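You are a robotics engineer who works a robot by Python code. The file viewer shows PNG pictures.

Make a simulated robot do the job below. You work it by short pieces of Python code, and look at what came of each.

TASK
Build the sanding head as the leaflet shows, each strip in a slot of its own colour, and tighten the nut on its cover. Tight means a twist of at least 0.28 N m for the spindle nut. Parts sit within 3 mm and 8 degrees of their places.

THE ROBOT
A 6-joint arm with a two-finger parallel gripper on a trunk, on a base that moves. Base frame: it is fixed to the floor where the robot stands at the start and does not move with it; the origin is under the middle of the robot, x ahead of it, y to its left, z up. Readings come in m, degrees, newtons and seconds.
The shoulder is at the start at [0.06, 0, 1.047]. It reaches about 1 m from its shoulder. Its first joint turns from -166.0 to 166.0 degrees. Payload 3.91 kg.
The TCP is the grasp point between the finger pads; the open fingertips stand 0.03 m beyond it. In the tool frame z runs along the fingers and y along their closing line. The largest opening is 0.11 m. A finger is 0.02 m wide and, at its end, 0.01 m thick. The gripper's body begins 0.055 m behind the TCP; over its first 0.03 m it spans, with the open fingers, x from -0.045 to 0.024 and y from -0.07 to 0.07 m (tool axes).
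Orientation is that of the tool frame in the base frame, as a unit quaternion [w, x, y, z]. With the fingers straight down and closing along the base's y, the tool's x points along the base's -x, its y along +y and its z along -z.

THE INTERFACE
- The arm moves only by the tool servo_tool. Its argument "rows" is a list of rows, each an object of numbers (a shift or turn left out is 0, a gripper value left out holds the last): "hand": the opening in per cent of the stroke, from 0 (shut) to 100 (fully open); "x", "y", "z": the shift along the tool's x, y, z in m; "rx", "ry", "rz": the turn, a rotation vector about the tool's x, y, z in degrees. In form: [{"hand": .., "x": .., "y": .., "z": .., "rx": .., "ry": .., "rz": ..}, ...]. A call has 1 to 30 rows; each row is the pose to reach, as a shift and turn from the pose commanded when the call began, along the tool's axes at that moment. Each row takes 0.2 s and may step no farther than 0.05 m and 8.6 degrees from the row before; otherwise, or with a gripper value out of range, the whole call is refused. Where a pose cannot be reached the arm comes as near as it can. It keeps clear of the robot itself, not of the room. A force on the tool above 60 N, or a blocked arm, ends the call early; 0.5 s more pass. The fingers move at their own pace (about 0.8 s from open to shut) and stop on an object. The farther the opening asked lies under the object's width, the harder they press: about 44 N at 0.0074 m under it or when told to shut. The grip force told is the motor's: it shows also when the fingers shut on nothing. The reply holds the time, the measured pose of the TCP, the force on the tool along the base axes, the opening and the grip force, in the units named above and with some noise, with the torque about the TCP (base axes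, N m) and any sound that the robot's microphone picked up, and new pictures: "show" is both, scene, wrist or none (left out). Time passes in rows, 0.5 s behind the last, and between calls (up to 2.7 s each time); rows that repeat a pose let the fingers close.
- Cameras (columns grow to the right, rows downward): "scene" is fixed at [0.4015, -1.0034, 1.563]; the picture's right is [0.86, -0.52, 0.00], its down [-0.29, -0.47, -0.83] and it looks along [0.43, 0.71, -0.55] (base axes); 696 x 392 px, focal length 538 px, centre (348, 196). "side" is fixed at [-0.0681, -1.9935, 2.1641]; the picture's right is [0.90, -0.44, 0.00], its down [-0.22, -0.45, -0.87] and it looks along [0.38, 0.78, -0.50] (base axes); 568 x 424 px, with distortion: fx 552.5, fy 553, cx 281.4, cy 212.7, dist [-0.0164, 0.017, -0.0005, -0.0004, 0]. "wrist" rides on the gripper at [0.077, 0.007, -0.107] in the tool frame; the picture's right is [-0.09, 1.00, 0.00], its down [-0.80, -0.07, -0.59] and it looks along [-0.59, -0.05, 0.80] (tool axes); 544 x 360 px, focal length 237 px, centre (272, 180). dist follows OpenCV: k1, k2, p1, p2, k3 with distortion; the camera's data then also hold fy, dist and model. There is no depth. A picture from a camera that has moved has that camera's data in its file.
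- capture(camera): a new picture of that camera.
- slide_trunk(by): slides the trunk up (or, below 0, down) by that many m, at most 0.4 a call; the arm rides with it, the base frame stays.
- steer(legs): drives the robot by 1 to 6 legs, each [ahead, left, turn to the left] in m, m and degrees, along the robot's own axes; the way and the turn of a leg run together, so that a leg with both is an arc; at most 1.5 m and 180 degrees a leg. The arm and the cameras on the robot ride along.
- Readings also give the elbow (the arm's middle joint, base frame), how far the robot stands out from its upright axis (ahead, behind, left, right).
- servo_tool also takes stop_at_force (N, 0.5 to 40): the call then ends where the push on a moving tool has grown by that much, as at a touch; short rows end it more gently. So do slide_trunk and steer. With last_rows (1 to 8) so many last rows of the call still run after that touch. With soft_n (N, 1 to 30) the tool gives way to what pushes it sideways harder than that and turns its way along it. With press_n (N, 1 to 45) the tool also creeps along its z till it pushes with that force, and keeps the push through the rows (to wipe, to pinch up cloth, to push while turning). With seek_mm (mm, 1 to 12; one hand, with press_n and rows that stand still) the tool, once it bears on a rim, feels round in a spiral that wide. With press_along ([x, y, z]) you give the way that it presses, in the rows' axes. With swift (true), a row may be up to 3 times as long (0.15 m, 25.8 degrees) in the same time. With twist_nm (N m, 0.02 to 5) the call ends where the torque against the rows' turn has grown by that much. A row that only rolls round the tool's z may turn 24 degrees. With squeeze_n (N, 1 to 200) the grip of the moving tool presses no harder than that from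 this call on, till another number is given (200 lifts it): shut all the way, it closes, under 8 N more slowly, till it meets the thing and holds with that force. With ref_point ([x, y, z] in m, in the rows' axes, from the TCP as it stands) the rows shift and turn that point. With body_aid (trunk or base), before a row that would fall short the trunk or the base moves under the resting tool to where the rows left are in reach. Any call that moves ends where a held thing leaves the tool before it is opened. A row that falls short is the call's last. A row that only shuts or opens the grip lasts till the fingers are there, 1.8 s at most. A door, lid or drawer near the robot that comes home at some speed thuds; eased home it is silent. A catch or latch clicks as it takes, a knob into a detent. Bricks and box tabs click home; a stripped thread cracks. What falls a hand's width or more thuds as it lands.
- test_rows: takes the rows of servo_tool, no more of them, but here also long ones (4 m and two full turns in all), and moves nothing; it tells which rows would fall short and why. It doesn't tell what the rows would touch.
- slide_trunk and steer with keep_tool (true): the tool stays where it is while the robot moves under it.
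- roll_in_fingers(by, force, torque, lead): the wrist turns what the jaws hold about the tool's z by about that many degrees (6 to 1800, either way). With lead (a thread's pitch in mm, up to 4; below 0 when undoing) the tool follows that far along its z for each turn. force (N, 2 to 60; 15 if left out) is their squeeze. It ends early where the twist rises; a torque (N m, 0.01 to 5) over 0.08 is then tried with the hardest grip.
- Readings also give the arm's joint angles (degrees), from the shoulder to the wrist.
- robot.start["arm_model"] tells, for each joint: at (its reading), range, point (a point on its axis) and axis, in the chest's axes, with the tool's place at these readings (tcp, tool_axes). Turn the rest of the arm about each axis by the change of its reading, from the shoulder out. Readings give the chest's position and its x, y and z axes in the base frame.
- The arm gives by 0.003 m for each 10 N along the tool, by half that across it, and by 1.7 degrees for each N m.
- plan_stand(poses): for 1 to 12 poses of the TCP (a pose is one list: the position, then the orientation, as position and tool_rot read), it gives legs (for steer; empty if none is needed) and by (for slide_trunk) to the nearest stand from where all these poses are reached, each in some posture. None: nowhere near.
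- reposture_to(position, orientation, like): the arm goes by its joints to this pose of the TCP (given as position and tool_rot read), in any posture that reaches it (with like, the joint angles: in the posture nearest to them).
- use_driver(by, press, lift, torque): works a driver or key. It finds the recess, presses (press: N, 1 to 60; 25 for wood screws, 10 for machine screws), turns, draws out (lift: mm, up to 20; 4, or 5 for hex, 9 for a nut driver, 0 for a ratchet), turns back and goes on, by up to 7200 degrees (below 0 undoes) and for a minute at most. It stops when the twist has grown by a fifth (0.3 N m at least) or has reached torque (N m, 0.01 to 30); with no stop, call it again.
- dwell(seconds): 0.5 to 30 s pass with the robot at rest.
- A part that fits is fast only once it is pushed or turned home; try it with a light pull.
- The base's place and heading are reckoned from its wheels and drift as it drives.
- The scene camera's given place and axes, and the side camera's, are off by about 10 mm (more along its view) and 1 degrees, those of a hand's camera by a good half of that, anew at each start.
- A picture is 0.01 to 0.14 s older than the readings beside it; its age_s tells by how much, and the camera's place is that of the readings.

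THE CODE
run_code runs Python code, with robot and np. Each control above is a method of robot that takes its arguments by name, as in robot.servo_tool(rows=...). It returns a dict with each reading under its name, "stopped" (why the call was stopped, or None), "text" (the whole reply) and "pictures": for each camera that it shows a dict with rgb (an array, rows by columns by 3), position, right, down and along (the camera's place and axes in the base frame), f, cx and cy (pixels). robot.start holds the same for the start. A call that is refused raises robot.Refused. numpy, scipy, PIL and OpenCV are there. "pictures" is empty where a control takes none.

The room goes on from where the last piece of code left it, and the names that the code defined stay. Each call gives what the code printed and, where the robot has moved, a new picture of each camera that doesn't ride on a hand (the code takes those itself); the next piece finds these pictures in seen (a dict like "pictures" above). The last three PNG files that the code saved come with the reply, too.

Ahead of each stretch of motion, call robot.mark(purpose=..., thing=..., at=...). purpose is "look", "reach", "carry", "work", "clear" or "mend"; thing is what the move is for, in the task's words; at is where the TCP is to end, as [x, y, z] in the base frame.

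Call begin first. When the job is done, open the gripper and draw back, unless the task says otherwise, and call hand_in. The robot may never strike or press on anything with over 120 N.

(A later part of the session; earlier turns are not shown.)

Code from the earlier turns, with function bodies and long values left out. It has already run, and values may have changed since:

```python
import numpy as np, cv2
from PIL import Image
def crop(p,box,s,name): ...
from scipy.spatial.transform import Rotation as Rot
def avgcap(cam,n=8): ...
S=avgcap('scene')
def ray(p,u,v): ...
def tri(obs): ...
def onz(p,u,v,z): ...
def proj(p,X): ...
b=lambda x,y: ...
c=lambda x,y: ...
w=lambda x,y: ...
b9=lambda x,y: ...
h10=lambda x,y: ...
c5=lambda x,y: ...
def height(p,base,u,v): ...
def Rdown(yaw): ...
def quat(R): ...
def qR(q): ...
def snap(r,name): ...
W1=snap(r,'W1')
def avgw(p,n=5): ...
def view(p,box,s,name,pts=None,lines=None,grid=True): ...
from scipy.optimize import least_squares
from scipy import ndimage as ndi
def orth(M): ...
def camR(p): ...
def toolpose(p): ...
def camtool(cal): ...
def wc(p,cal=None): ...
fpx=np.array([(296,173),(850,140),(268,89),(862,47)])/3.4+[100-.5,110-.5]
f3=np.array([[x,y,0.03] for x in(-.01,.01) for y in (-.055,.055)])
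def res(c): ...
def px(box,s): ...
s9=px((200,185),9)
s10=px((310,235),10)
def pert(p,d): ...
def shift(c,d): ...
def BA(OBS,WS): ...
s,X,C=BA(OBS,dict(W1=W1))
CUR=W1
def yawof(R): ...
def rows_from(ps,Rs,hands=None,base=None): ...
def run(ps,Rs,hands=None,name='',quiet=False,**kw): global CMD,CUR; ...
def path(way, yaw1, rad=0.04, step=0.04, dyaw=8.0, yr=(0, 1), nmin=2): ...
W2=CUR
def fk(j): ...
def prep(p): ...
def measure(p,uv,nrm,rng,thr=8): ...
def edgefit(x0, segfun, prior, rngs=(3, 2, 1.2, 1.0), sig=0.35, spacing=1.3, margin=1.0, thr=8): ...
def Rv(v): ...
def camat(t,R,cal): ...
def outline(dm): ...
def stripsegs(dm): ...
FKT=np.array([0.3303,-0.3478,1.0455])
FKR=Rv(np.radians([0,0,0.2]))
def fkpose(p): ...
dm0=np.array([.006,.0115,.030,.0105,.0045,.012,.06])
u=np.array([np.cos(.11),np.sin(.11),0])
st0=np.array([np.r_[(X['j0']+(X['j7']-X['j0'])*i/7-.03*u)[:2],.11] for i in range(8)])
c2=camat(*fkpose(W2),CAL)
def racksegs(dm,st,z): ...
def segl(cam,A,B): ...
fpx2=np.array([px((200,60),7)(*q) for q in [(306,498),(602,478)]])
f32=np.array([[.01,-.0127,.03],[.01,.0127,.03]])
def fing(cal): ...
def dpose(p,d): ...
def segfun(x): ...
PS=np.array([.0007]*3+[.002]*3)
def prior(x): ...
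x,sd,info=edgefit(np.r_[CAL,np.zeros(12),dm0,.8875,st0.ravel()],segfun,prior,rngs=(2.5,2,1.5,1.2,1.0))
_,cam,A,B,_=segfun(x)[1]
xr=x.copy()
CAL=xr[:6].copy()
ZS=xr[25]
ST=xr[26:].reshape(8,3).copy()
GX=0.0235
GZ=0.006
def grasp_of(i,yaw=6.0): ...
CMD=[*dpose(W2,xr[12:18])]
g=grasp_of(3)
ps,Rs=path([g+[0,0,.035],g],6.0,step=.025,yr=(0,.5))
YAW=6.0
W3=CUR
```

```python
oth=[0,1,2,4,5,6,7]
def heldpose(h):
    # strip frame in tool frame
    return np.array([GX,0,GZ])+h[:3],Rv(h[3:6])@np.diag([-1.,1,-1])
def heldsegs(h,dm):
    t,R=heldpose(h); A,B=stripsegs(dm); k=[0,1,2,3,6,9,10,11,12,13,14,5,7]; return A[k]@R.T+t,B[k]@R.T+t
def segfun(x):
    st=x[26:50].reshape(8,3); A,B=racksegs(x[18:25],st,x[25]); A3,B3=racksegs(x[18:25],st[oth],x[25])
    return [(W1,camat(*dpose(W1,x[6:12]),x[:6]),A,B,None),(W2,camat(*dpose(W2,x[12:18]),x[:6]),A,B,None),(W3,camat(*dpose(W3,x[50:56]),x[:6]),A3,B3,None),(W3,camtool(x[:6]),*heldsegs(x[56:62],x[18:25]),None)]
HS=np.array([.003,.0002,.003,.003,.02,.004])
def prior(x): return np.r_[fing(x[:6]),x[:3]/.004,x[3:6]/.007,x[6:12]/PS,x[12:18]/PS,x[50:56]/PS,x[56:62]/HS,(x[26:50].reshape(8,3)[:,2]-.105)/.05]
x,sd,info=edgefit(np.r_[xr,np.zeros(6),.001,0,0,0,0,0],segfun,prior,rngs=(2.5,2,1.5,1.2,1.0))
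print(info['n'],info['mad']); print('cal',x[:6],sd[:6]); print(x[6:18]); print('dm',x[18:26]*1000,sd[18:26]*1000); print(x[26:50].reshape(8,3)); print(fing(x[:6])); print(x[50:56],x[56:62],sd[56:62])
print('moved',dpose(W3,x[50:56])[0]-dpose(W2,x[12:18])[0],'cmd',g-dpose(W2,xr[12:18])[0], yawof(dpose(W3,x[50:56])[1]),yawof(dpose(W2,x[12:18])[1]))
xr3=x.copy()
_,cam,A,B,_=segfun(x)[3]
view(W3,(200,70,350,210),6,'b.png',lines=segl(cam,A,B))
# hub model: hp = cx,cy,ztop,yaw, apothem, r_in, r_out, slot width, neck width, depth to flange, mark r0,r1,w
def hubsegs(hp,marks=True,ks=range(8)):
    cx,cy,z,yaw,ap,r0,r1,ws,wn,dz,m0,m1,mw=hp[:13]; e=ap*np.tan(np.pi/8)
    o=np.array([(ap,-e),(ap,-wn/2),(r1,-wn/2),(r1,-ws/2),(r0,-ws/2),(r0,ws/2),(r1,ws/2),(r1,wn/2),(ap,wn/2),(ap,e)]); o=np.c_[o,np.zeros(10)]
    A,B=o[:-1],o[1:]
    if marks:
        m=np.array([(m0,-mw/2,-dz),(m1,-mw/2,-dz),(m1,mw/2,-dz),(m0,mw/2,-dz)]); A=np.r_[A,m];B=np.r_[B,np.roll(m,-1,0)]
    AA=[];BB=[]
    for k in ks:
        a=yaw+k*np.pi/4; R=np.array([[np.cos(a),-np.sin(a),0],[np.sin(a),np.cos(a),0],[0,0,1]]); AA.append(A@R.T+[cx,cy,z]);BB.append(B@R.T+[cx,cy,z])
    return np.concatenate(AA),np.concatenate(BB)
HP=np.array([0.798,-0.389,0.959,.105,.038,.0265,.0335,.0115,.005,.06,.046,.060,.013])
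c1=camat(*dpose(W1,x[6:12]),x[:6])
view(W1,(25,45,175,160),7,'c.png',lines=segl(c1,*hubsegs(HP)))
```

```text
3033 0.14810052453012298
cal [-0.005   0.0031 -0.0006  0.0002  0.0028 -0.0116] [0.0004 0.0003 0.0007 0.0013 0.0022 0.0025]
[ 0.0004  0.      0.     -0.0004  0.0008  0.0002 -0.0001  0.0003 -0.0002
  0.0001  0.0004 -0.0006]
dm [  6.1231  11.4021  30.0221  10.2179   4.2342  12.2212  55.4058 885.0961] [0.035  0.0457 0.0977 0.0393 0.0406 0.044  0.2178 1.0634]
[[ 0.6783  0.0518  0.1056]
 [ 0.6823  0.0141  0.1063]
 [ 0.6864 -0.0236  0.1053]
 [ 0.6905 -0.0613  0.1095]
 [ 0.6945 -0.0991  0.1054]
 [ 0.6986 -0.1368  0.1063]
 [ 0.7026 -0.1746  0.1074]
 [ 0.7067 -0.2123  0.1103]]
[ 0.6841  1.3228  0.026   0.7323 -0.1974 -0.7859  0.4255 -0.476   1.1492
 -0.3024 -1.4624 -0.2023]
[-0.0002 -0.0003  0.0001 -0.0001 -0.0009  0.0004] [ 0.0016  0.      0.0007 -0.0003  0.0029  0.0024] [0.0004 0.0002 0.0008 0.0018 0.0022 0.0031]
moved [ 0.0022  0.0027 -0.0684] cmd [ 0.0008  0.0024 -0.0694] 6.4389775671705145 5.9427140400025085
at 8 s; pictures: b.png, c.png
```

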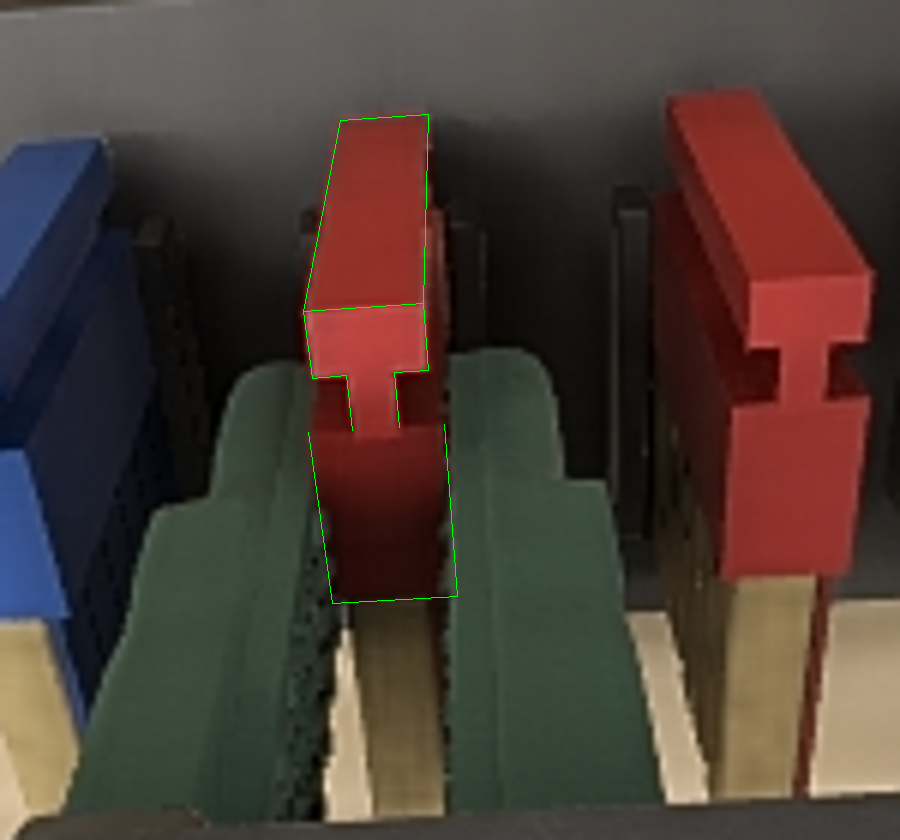

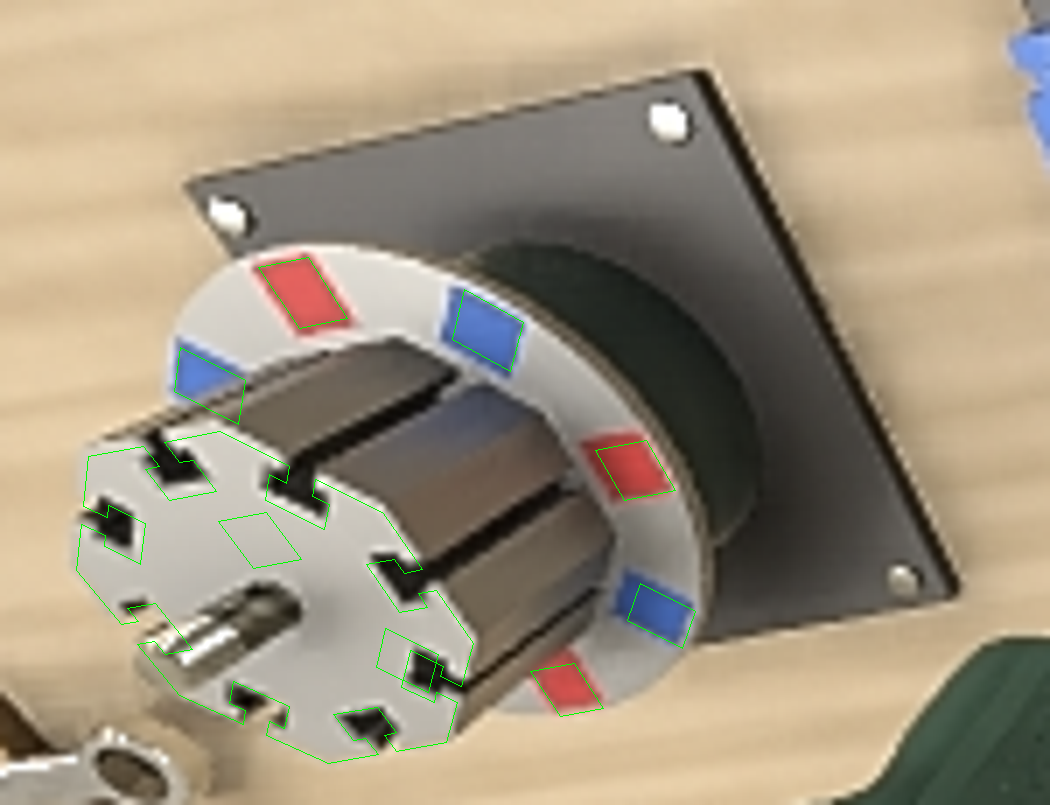

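```python
CAL=xr3[:6].copy(); DM=xr3[18:25].copy(); ZS=xr3[25]; ST=xr3[26:50].reshape(8,3).copy()
HP[:2]=[0.7972,-0.3895]
def dirv(a): return np.array([np.cos(np.radians(a)),np.sin(np.radians(a)),0])
tgt=np.r_[HP[:2],1.036]+0.052*dirv(6)
robot.mark(purpose='carry',thing='red strip',at=(tgt-[0,0,.07]).tolist())
ps,Rs=path([g+[0,0,.13],tgt+[-.02,.06,.012],tgt],6.0,rad=.06)
r=run(ps,Rs,None,'over0')
W4=CUR; avgw(W4,3); print(fkpose(W4)[0]-tgt)
view(W4,(170,20,370,200),5,'a.png')
view(W4,(170,20,370,200),5,'b.png',lines=segl(camat(*fkpose(W4),CAL),*hubsegs(HP))+segl(camtool(CAL),*heldsegs(xr3[56:62],DM)))
```

```text
over0 t 12.6 stop None pos [ 0.8518 -0.3823  1.0336] err [ 2.8932  1.7845 -2.3578] [0.15 0.05 0.55] read [0.8518, -0.3832, 1.0347] F [0.2, -1.2, -0.8] T [-0.01, 0.04, 0.0] w 0.011 44.0 j [-3.8, 28.2, 0.0, 89.0, 0.1, 62.7, -2.5] 
{"joints allow a turn about the tool's z of": [170.0, -170.0]}
[ 0.0022  0.0029 -0.0018]
at 13 s; pictures: scene, side, a.png, b.png
```

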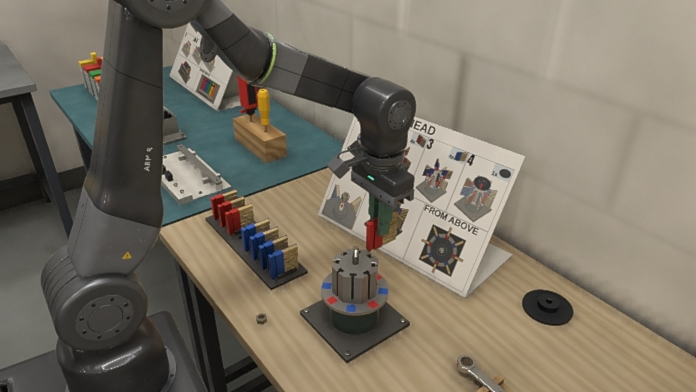

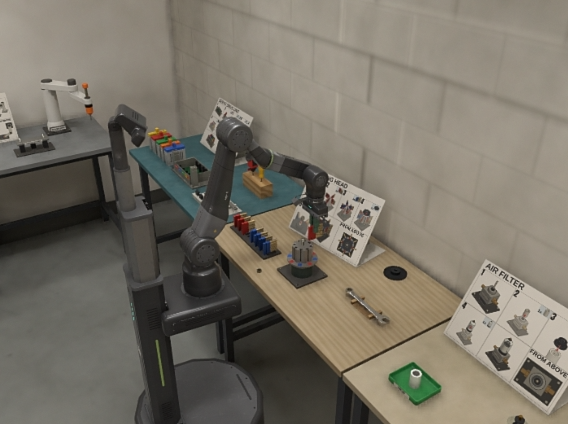

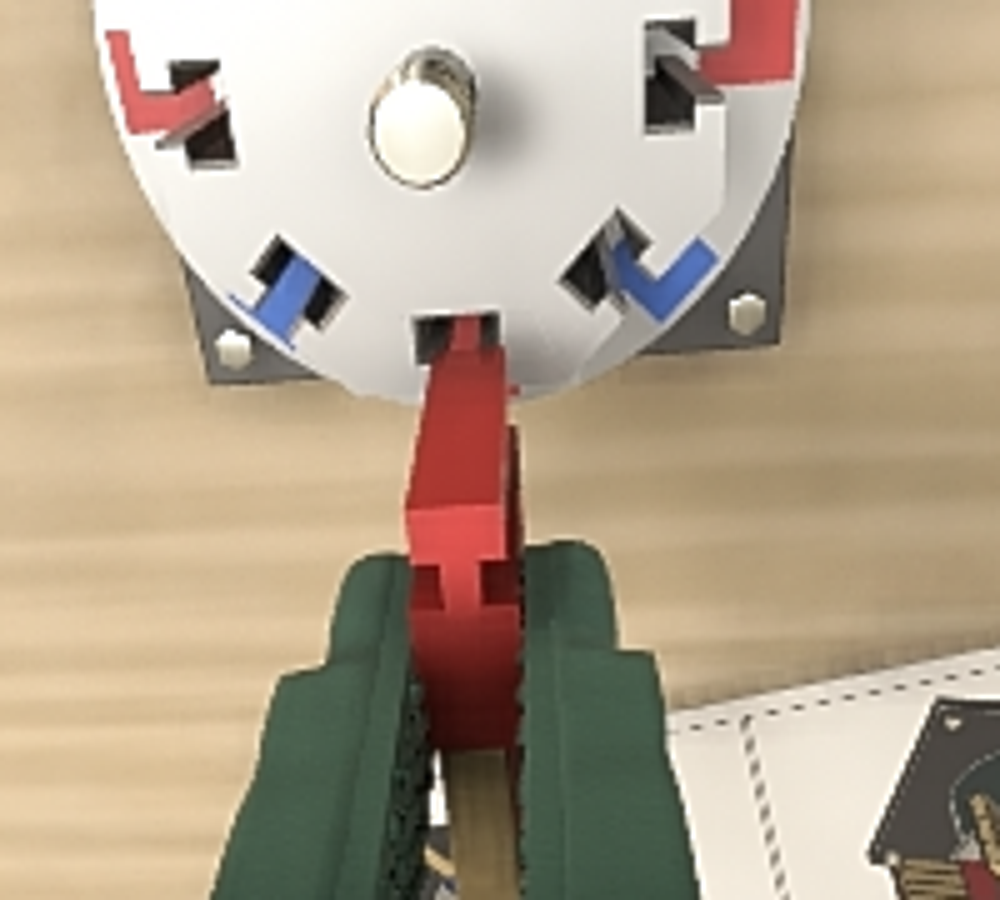

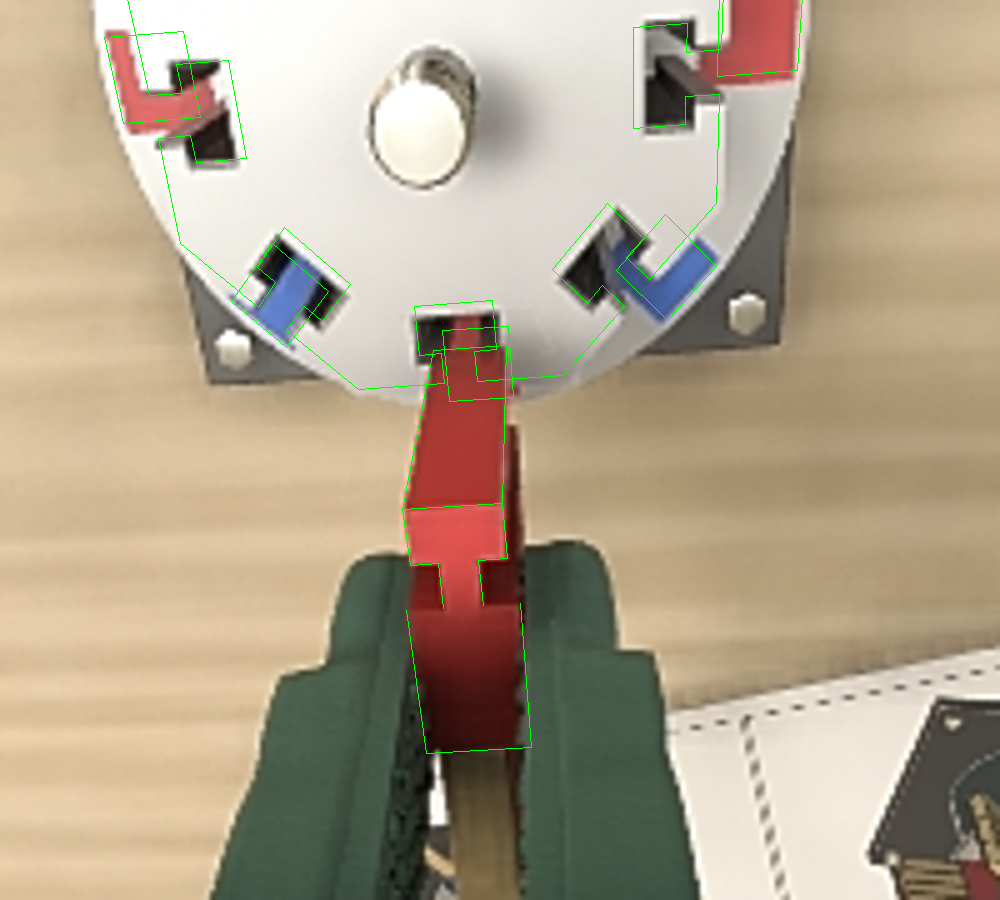

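```python
S4=avgcap('scene',5)
view(S4,(330,195,420,300),9,'a.png')
Image.fromarray(W4['rgb']).resize((1088,720),Image.BICUBIC).save('c.png')
def hubvis(cam,hp,extra=None):
    def vis(X,uv):
        o=np.array(cam['position']); ok=np.ones(len(X),bool); ang=hp[3]+np.arange(8)*np.pi/4; N=np.c_[np.cos(ang),np.sin(ang)]
        low=X[:,2]<hp[2]-.01
        for z in np.linspace(hp[2]-hp[9]+.003,hp[2],12):
            Q=X+(o-X)*((z-X[:,2])/(o[2]-X[:,2]))[:,None]; ok&=~(low&(((Q[:,:2]-hp[:2])@N.T).max(1)<hp[4]+.0015))
        for z in np.linspace(hp[2],hp[2]+.035,10):
            Q=X+(o-X)*((z-X[:,2])/(o[2]-X[:,2]))[:,None]; ok&=np.linalg.norm(Q[:,:2]-hp[:2],axis=1)>.0072
        if extra is not None: ok&=extra(X,uv)
        return ok
    return vis
heldmask=lambda X,uv:~((uv[:,0]>252)&(uv[:,0]<274)&(uv[:,1]>87))&(uv[:,1]<125)
HP[4:9]=[.0385,.0278,.0345,.0118,.0052]; HP[10:13]=[.045,.0605,.014]
sS=s.x[6:12].copy()
def segfun(x):
    hp=x[:13]; A,B=hubsegs(hp); c1=camat(*dpose(W1,xr3[6:12]),CAL); c4=camat(*dpose(W4,x[13:19]),CAL); cs=pert(S,x[25:31])
    return [(W1,c1,A,B,hubvis(c1,hp)),(W4,c4,A,B,hubvis(c4,hp,heldmask)),(W4,camtool(CAL),*heldsegs(x[19:25],DM),None),(S,cs,A,B,hubvis(cs,hp)),(S,cs,*racksegs(DM,ST,ZS),None)]
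def prior(x): return np.r_[x[13:19]/PS,(x[19:25]-xr3[56:62])/[.001,.0002,.0003,.003,.01,.004],(x[:13]-HP)/.005*np.r_[1,1,1,.1,np.ones(9)],x[25:31]/.012]
# start the scene camera from the points
XX=np.array([np.r_[ST[0,:2],ZS]+.03*dirv(6),np.r_[ST[7,:2],ZS]+.03*dirv(6),np.r_[HP[:3]]]); UU=np.array([s9(203,90),s9(738,595),s10(455,279)])
sS=least_squares(lambda d:np.r_[(proj(pert(S,d),XX)-UU).ravel()/.3,d/.012],sS).x
x,sd,info=edgefit(np.r_[HP,np.zeros(6),xr3[56:62],sS],segfun,prior,rngs=(2,1.5,1.2,1.0))
print(info['n'],info['mad']); print(x[:13]*1000,sd[:13]*1000); print(x[13:19],x[19:25],x[25:31]); xh=x.copy()
sg=segfun(x)
view(W4,(180,20,340,130),7,'b.png',lines=segl(*sg[1][1:4])+segl(*sg[2][1:4]))
t4,R4=dpose(W4,x[13:19]); th,Rh=heldpose(x[19:25]); A,B=heldsegs(x[19:25],DM)
view(S4,(330,195,420,300),9,'c.png',lines=segl(sg[3][1],A@R4.T+t4,B@R4.T+t4)+segl(*sg[3][1:4]))
bb=t4+R4@(th+Rh@[DM[0]/2,0,-DM[6]]); sl=np.r_[x[:3]]+dirv(np.degrees(x[3]))*(x[5]+x[6])/2
print('foot-slot',(bb-sl)*1000,'strip rot',Rot.from_matrix(R4@Rh@Rv([0,0,-x[3]])).as_rotvec(degrees=True))
```

```text
1493 0.165178611036502
[ 797.1705 -390.1382  957.6194  108.9613   39.2176   28.1386   34.9484
   12.897     6.9588   60.0061   43.0094   61.7436   15.7637] [0.0963 0.1962 0.2011 1.101  0.0579 0.0472 0.0697 0.0599 0.0879 0.1104
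 0.122  0.084  0.0856]
[-0.0006 -0.0007  0.0003  0.0019 -0.0011  0.0012] [0.0015 0.     0.0009 0.0012 0.0026 0.0044] [-0.0007 -0.0074  0.0036  0.0198  0.0045 -0.006 ]
foot-slot [ 0.2852  2.5849 14.4925] strip rot [ 0.1713 -0.0336  0.045 ]
at 13 s; pictures: a.png, b.png, c.png
```

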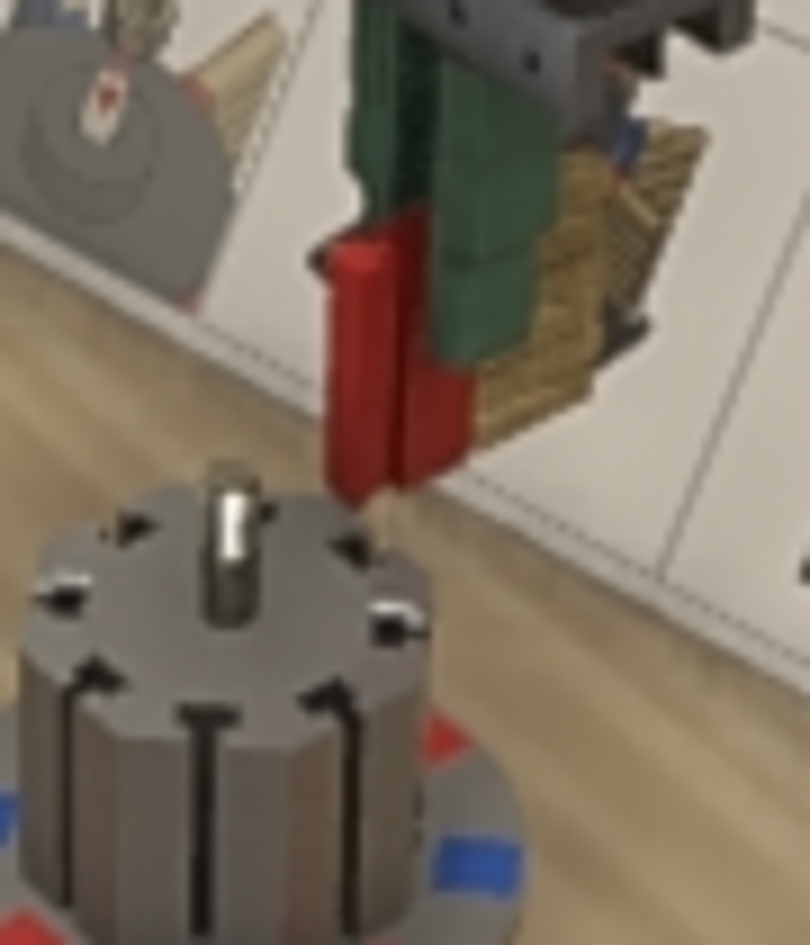

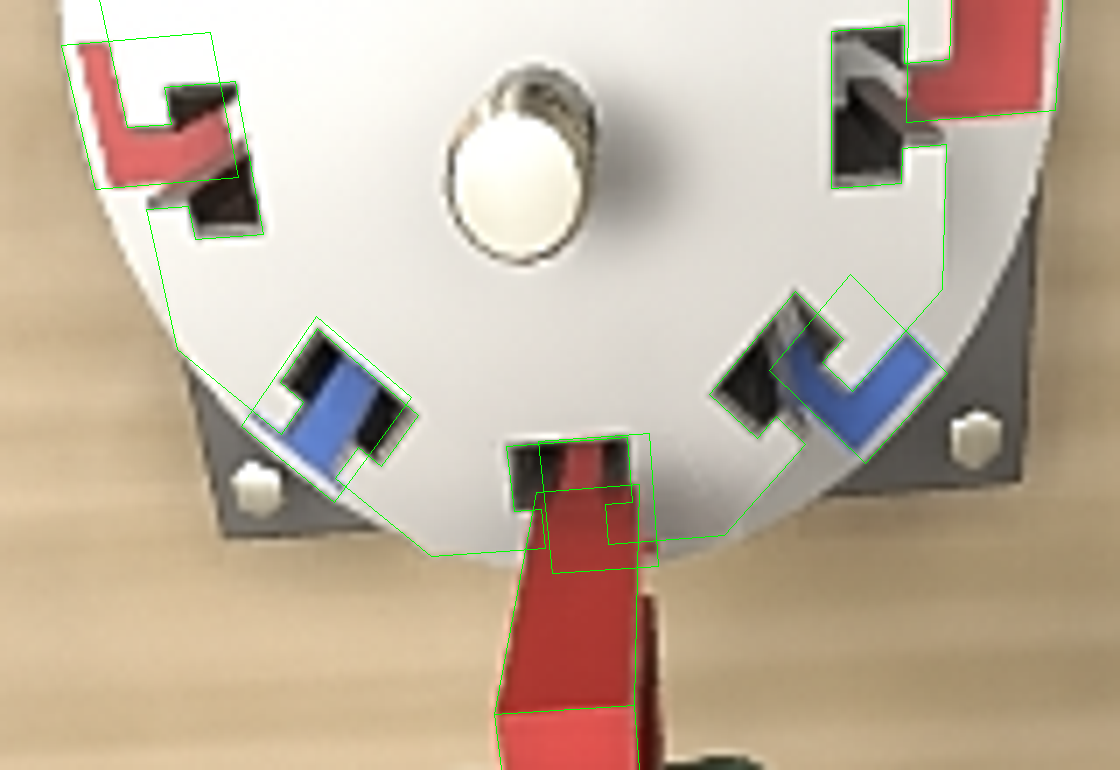

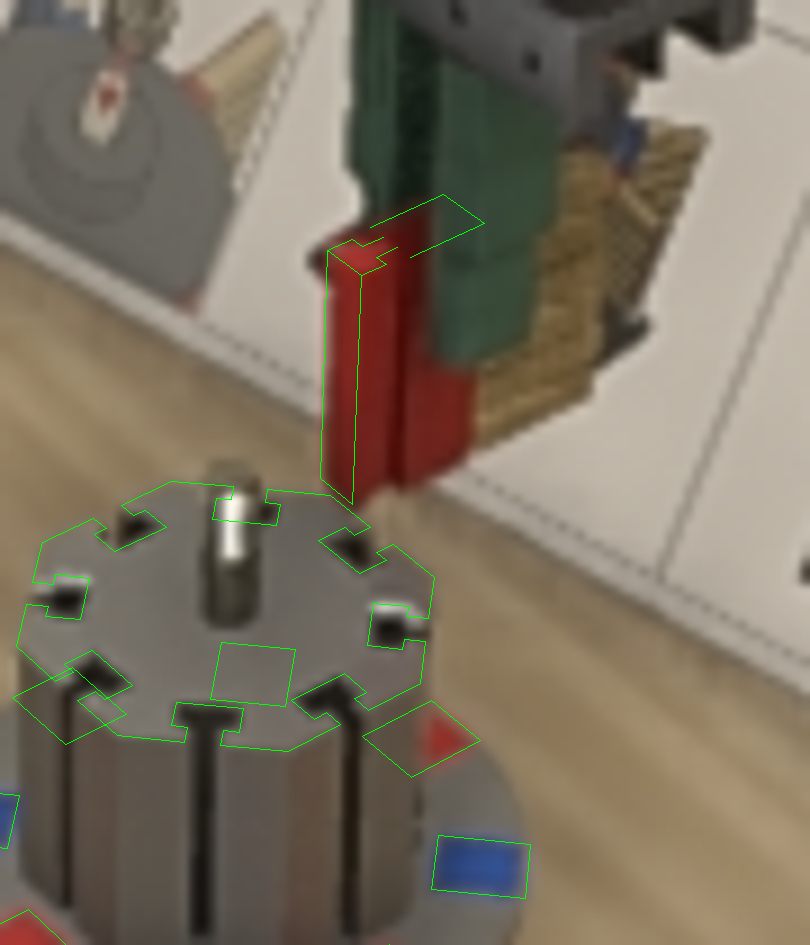

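```python
def circ(c,r,n=48):
    a=np.arange(n)*2*np.pi/n; rr=r*2/(1+np.cos(np.pi/n)); A=np.c_[c[0]+rr*np.cos(a),c[1]+rr*np.sin(a),np.full(n,c[2])]; return A,np.roll(A,-1,0)
def cat(*L): return np.concatenate([l[0] for l in L]),np.concatenate([l[1] for l in L])
def hubfull(hp): return cat(hubsegs(hp),circ([hp[0],hp[1],hp[2]-hp[9]],hp[13]))
def racksegs(dm,st,z,tilt=0):
    A,B=stripsegs(dm); AA=[];BB=[]
    for q in st:
        R=Rv([0,0,q[2]])@Rv([0,tilt,0]); t=np.r_[q[:2],z]; AA.append(A@R.T+t);BB.append(B@R.T+t)
    return np.concatenate(AA),np.concatenate(BB)
class Pk:
    def __init__(s,**kw):
        s.sl={};i=0
        for k,v in kw.items(): v=np.atleast_1d(v).ravel(); s.sl[k]=slice(i,i+len(v)); i+=len(v)
        s.x0=np.concatenate([np.atleast_1d(v).ravel() for v in kw.values()]).astype(float)
    def __call__(s,x): return {k:x[v] for k,v in s.sl.items()}
hp0=np.r_[xh[:13],.0622]; hp0[11]=.0595; hp0[10]=.044; hp0[12]=.0145
pk=Pk(cal=CAL,d1=xr3[6:12],d2=xr3[12:18],d3=xr3[50:56],d4=xh[13:19],dm=DM,zs=ZS,st=ST,tilt=0,h3=xr3[56:62],h4=xh[19:25],hp=hp0,sS=xh[25:31])
def segfun(x):
    v=pk(x); st=v['st'].reshape(8,3); cal=v['cal']; hp=v['hp']; dm=v['dm']
    rk=racksegs(dm,st,v['zs'][0],v['tilt'][0]); rk3=racksegs(dm,st[oth],v['zs'][0],v['tilt'][0]); hb=hubfull(hp)
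    c1,c2,c3,c4=[camat(*dpose(p,v[k]),cal) for p,k in ((W1,'d1'),(W2,'d2'),(W3,'d3'),(W4,'d4'))]; ct=camtool(cal); cs=pert(S,v['sS'])
    return [(W1,c1,*rk,None),(W2,c2,*rk,None),(W3,c3,*rk3,None),(W3,ct,*heldsegs(v['h3'],dm),None),(W4,ct,*heldsegs(v['h4'],dm),None),(W1,c1,*hb,hubvis(c1,hp)),(W4,c4,*hb,hubvis(c4,hp,heldmask)),(S,cs,*hb,hubvis(cs,hp)),(S,cs,*rk,None)]
def prior(x):
    v=pk(x); return np.r_[fing(v['cal']),v['cal'][:3]/.004,v['cal'][3:]/.007,v['d1']/PS,v['d2']/PS,v['d3']/PS,v['d4']/PS,v['h3']/HS,v['h4']/HS,(v['h4']-v['h3'])[[0,2]]/.0002,v['tilt']/.02,v['sS']/.012,(v['hp']-hp0)/.01]
x,sd,info=edgefit(pk.x0,segfun,prior,rngs=(1.2,1.0,1.0))
print(info['n'],info['mad']); V=pk(x); SD=pk(sd)
for k in V:
    if k!='st': print(k,V[k]*1000,'+-',(SD[k]*1000).round(2))
def footoff(t,R,h,hp,dm,k):
    th,Rh=heldpose(h); a=hp[3]+k*np.pi/4; Rk=Rv([0,0,a])
    bb=t+R@(th+Rh@[dm[0]/2,0,-dm[6]]); sl=hp[:3]+Rk[:,0]*(hp[5]+hp[6])/2
    return Rk.T@(bb-sl),Rot.from_matrix(Rk.T@R@Rh).as_rotvec(degrees=True)
print(footoff(*dpose(W4,V['d4']),V['h4'],V['hp'],V['dm'],0))
sg=segfun(x); t4,R4=dpose(W4,V['d4']); A,B=heldsegs(V['h4'],V['dm'])
view(S4,(330,195,420,300),9,'c.png',lines=segl(sg[7][1],A@R4.T+t4,B@R4.T+t4)+segl(*sg[7][1:4]))
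view(W3,(0,60,544,200),2.5,'b.png',lines=segl(*sg[2][1:4]))
view(W3,(355,70,505,170),8,'a.png')
```

```text
4769 0.14961922082037074
cal [ -4.6531   2.8948  -0.4967  -2.1132   4.5437 -12.6822] +- [0.41 0.2  0.67 1.39 1.34 1.53]
d1 [ 0.047   0.0042 -0.2542 -0.5646  1.2768 -0.0132] +- [0.45 0.46 0.51 1.21 1.3  1.04]
d2 [-0.0771  0.3307 -0.1397 -0.3974 -0.2093 -0.6794] +- [0.4  0.4  0.38 1.03 1.28 1.03]
d3 [ 0.027  -0.206   0.2587 -0.6554 -1.405   0.3787] +- [0.4  0.4  0.43 0.97 1.26 1.03]
d4 [ 0.0199 -0.1172  0.135   0.9733  0.3998  0.6262] +- [0.57 0.6  0.44 1.04 1.4  1.37]
dm [ 6.1202 11.3919 29.9795 10.1971  4.2269 12.2158 55.3762] +- [0.03 0.04 0.06 0.03 0.04 0.03 0.17]
zs [885.3434] +- [0.86]
tilt [-2.9562] +- [1.57]
h3 [ 1.6224 -0.009   0.8515 -0.3358  1.0086  0.685 ] +- [0.38 0.12 0.71 1.68 2.28 2.6 ]
h4 [ 1.5591  0.0068  0.8903  0.9199 -0.1377  2.1893] +- [0.38 0.12 0.71 1.64 2.37 2.61]
hp [ 797.7409 -389.6363  957.6408  109.9122   39.186    28.118    34.912
   12.8934    6.9524   59.8421   43.029    59.7816   15.7426   61.8636] +- [0.68 0.6  0.82 2.02 0.09 0.07 0.09 0.06 0.09 0.14 0.14 0.13 0.1  0.13]
sS [ 1.2644 -7.1007  2.627  20.2701  3.1527 -6.2103] +- [2.14 1.88 1.81 1.31 1.76 1.52]
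(array([0.0006, 0.0025, 0.0144]), array([ 0.1357, -0.1187,  0.0793]))
at 13 s; pictures: c.png, b.png, a.png
```

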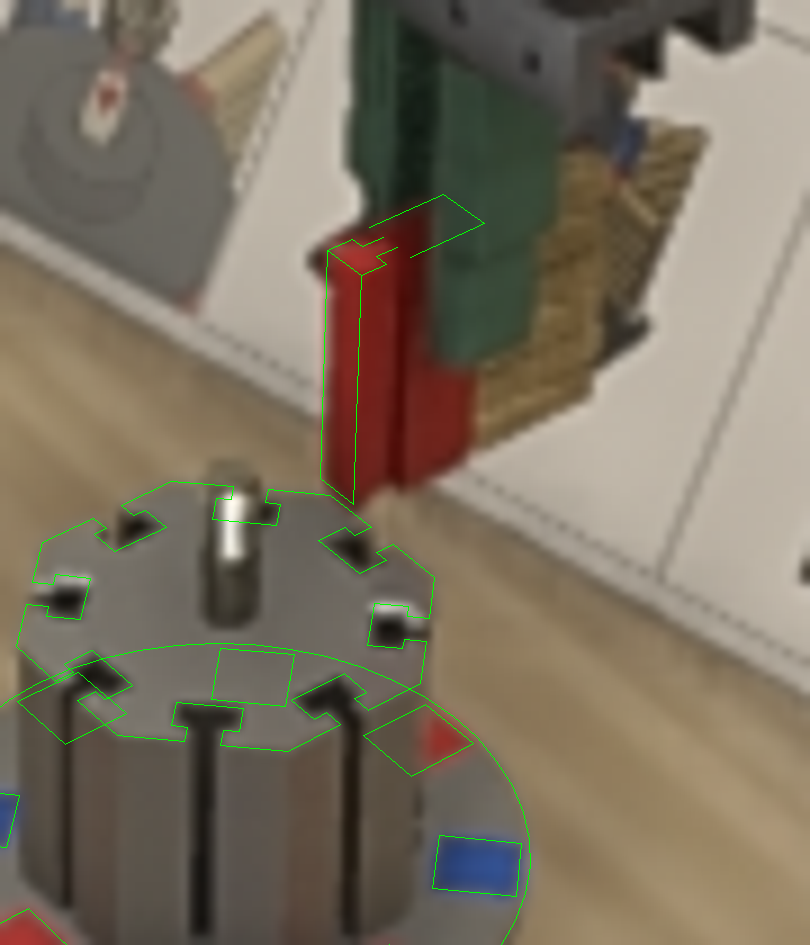

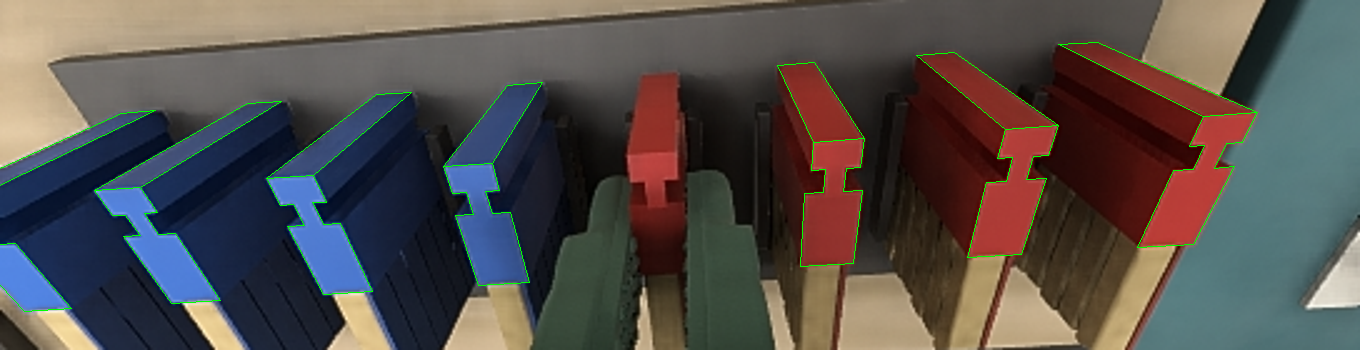

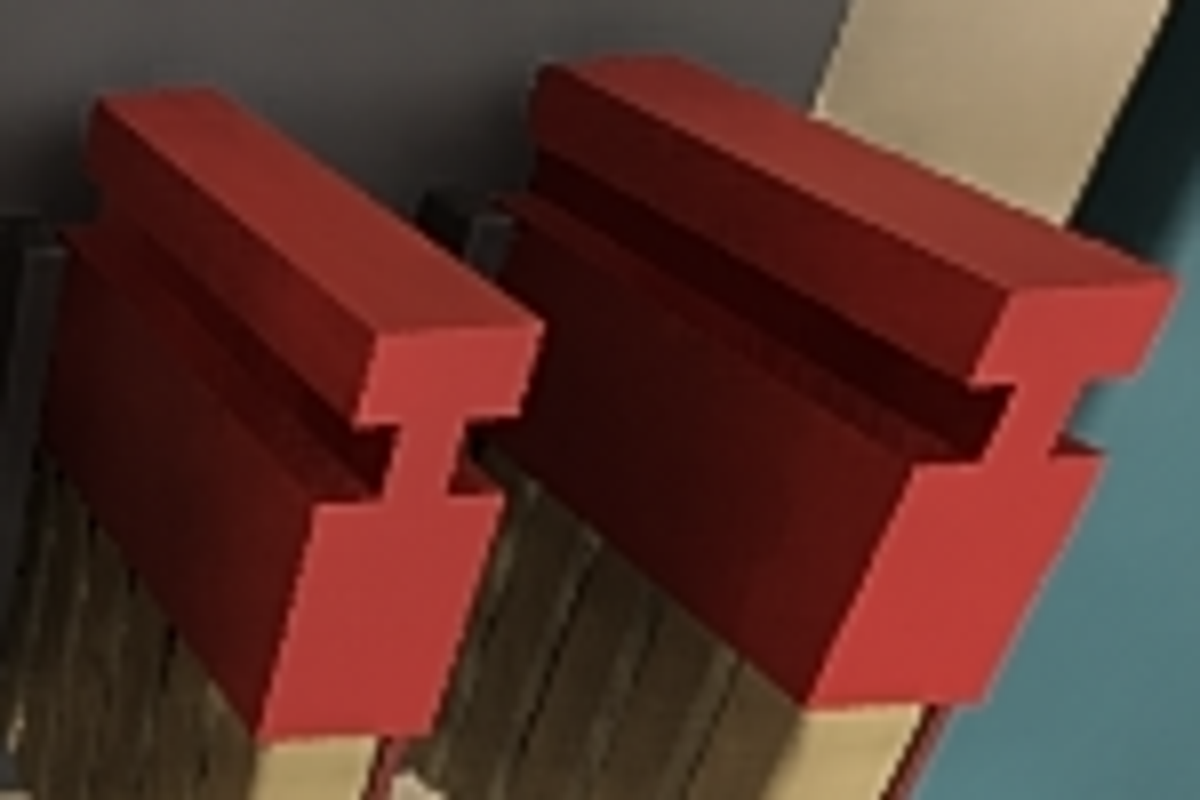

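```python
CAL=V['cal'].copy(); DM=V['dm'].copy(); ZS=V['zs'][0]; ST=V['st'].reshape(8,3).copy(); HP=V['hp'].copy(); CS=pert(S,V['sS']); H0=V['h4'].copy(); HELD=H0.copy()
def fit_hub(p,held=True,mask=None,d0=None,rngs=(2,1.3,1.0),show=None):
    hb=hubfull(HP); ct=camtool(CAL)
    def segfun(x):
        c=camat(*dpose(p,x[:6]),CAL); out=[(p,c,*hb,hubvis(c,HP,mask or heldmask))]
        if held: out.append((p,ct,*heldsegs(x[6:12],DM),None))
        return out
    def prior(x): return np.r_[x[:6]/[.002,.002,.001,.002,.002,.004],(x[6:12]-HELD)/[.001,.0002,.0003,.003,.01,.004]]
    x,sd,info=edgefit(np.r_[np.zeros(6) if d0 is None else d0,HELD],segfun,prior,rngs=rngs)
    print('fit',info['n'],round(info['mad'],3),'d',x[:6]*1000,'h',x[6:]*1000)
    if show: view(p,(170,10,350,180),6,show,lines=sum([segl(*q[1:4]) for q in segfun(x)],[]))
    return dpose(p,x[:6]),x[6:]
off,rot=footoff(*dpose(W4,V['d4']),HELD,HP,DM,0)
Rk=Rv([0,0,HP[3]]); cor=-Rk@np.r_[off[:2],0]
p0=CMD[0].copy()
ps=[p0+cor*.6+[0,0,-.002],p0+cor+[0,0,-.005]]+[p0+cor+[0,0,-z] for z in (.007,.0085,.010,.0115,.013,.0145,.016,.018,.020)]
r=run(ps,[CMD[1]]*len(ps),None,'enter0',stop_at_force=4)
print(r['text'])
W5=CUR; avgw(W5,3)
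pose,h=fit_hub(W5,show='b.png'); print(footoff(*pose,h,HP,DM,0))
view(W5,(170,10,350,180),6,'a.png')
```

```text
enter0 t 15.3 stop None pos [ 0.8517 -0.384   1.0146] err [ 3.1197  2.6386 -1.433 ] [ 0.22 -0.12  0.53] read [0.8515, -0.3864, 1.0151] F [-1.2, 0.0, -0.7] T [0.01, 0.01, -0.01] w 0.011 43.8 j [-3.4, 29.7, 0.0, 90.4, 0.1, 59.8, -2.9] 
{"joints allow a turn about the tool's z of": [170.0, -170.0]}
t: 15.3
position: [0.8515, -0.3864, 1.0151]
tool_rot: [0.001, -0.058, 0.998, 0.001]
wrist_force: [-1.2, 0.0, -0.7]
torque: [0.01, 0.01, -0.01]
gripper_width: 0.011
grip_force: 43.8
joint angles: [-3.4, 29.7, 0.0, 90.4, 0.1, 59.8, -2.9]
elbow: [0.5611, -0.3428, 1.4464]
joints allow a turn about the tool's z of: [170.0, -170.0]
trunk travel left (down, up): [-0.462, 0.078]
robot x, y, heading: [0.3292, -0.3509, 0.1]
stands out: [0.567, 0.28, 0.28, 0.28]
chest position: [0.331, -0.3512, 1.0461]
chest axes: [[1.0, 0.0065, -0.001], [-0.0065, 1.0, 0.0], [0.001, 0.0, 1.0]]
fit 691 0.154 d [ 0.0241  0.0111  0.7431  1.5385  0.6258 -0.213 ] h [  1.3937  -0.0029   1.3847   3.3567 -18.2322   2.7574]
(array([ 0.0007, -0.0006, -0.0045]), array([ 0.0281, -1.1468, -0.0077]))
at 15 s; pictures: scene, side, b.png, a.png
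```

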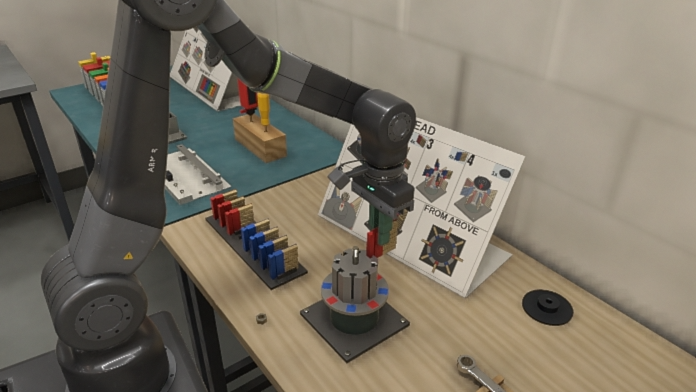

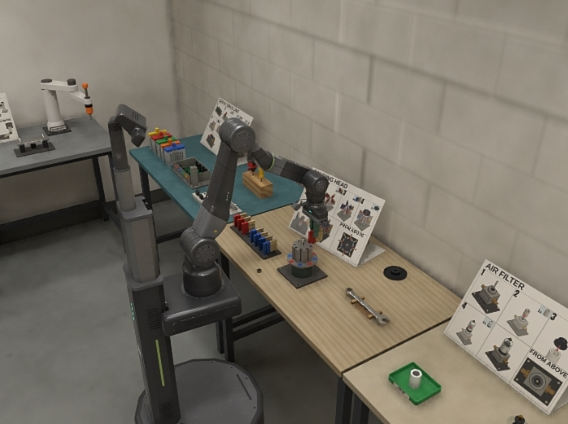

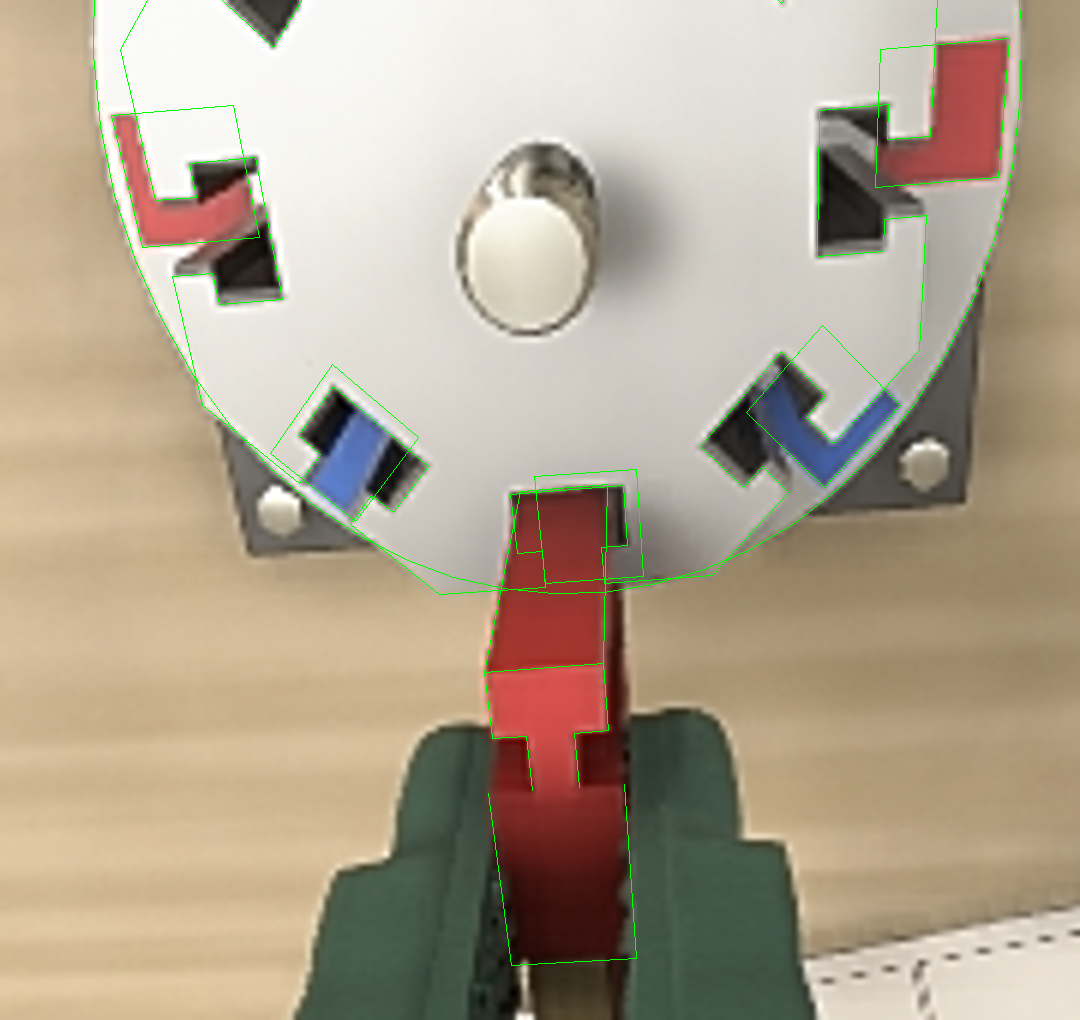

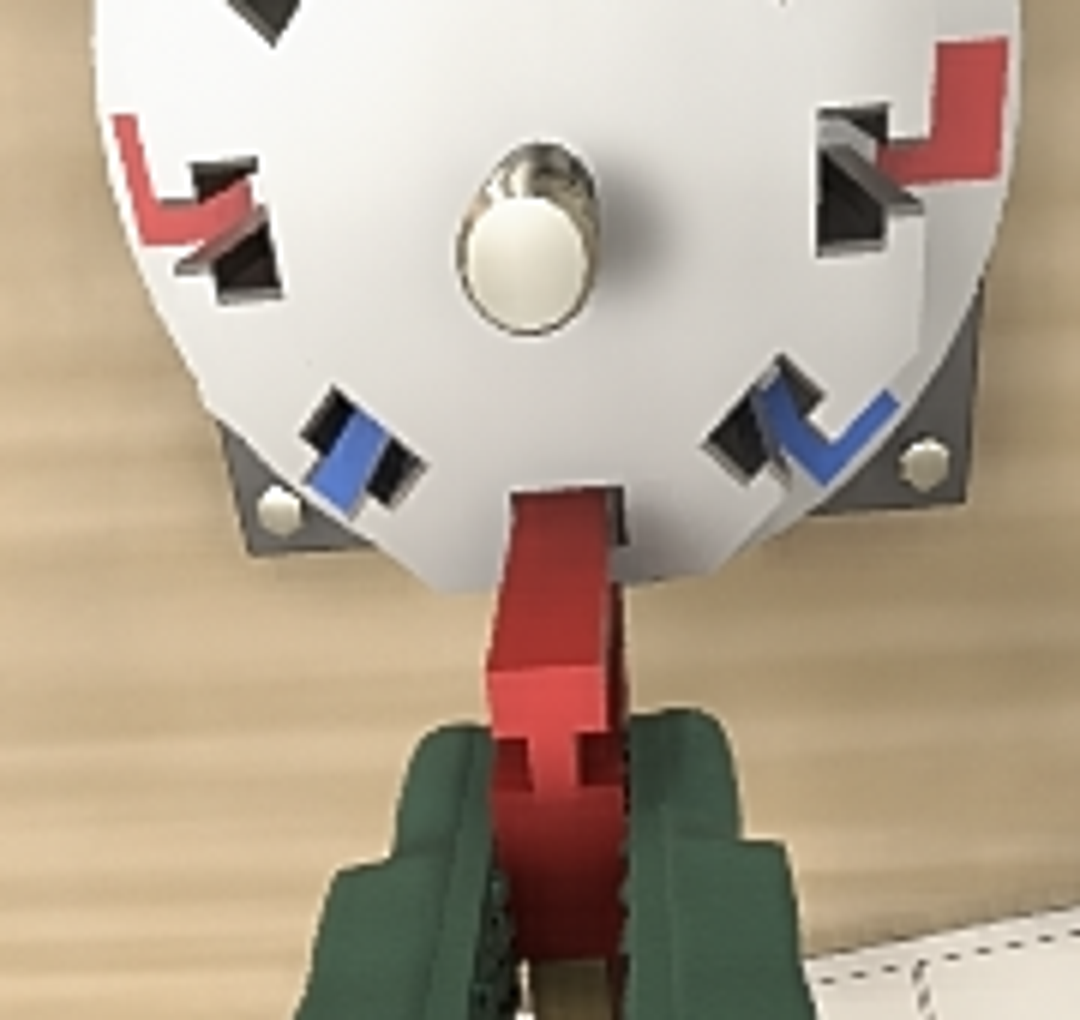

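```python
off,rot=footoff(*pose,HELD,HP,DM,0); print(off)
cor=-Rk@np.r_[off[:2],0]*.7
p0=CMD[0].copy()
zs=list(np.arange(1,11)*.0048)+list(.048+np.arange(1,8)*.0015)
ps=[p0+cor*min(1,(i+1)/2)+[0,0,-z] for i,z in enumerate(zs)]
r=run(ps,[CMD[1]]*len(ps),None,'down0',stop_at_force=6)
print(r['text'])
W6=CUR; avgw(W6,3)
mask2=lambda X,uv:~((uv[:,0]>248)&(uv[:,0]<276)&(uv[:,1]>115))&(uv[:,1]<127)
pose,h=fit_hub(W6,held=False,mask=mask2,show='b.png'); print(footoff(*pose,HELD,HP,DM,0))
view(W6,(170,10,350,180),6,'a.png',lines=segl(camtool(CAL),*heldsegs(HELD,DM)))
```

```text
[-0.0005 -0.0004 -0.004 ]
down0 t 18.8 stop stopped in row 15: the force on the tool changed by as much as was asked; the commanded pose now lies on the row's line, as far along as the tool got pos [ 0.8506 -0.3842  0.9633] err [1.7539 2.0469 5.7615] [0.2  0.03 0.6 ] read [0.8511, -0.3849, 0.9624] F [-0.1, -0.3, -0.4] T [0.0, -0.02, -0.02] w 0.011 44.0 j [-3.6, 34.4, 0.0, 93.3, 0.1, 52.2, -2.8] 
{"joints allow a turn about the tool's z of": [170.0, -170.0], 'stopped in row 15': "the force on the tool changed by as much as was asked; the commanded pose now lies on the row's line, as far along as the tool got"}
t: 18.8
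position: [0.8511, -0.3849, 0.9624]
tool_rot: [0.0, -0.058, 0.998, 0.001]
wrist_force: [-0.1, -0.3, -0.4]
torque: [0.0, -0.02, -0.02]
gripper_width: 0.011
grip_force: 44.0
joint angles: [-3.6, 34.4, 0.0, 93.3, 0.1, 52.2, -2.8]
elbow: [0.5923, -0.3373, 1.4288]
joints allow a turn about the tool's z of: [170.0, -170.0]
trunk travel left (down, up): [-0.462, 0.078]
robot x, y, heading: [0.3292, -0.3509, 0.1]
stands out: [0.567, 0.28, 0.28, 0.28]
chest position: [0.3311, -0.3512, 1.046]
chest axes: [[1.0, 0.0065, -0.0011], [-0.0065, 1.0, 0.0], [0.0011, 0.0, 1.0]]
stopped in row 15: the force on the tool changed by as much as was asked; the commanded pose now lies on the row's line, as far along as the tool got
fit 551 0.159 d [-0.1321 -0.4152  0.2458  0.6993  0.14   -1.0664] h [ 1.5591  0.0068  0.8903  0.9199 -0.1377  2.1893]
(array([-0.0004,  0.0007, -0.0557]), array([ 0.1086, -0.1319,  0.0678]))
at 19 s; pictures: scene, side, b.png, a.png
```

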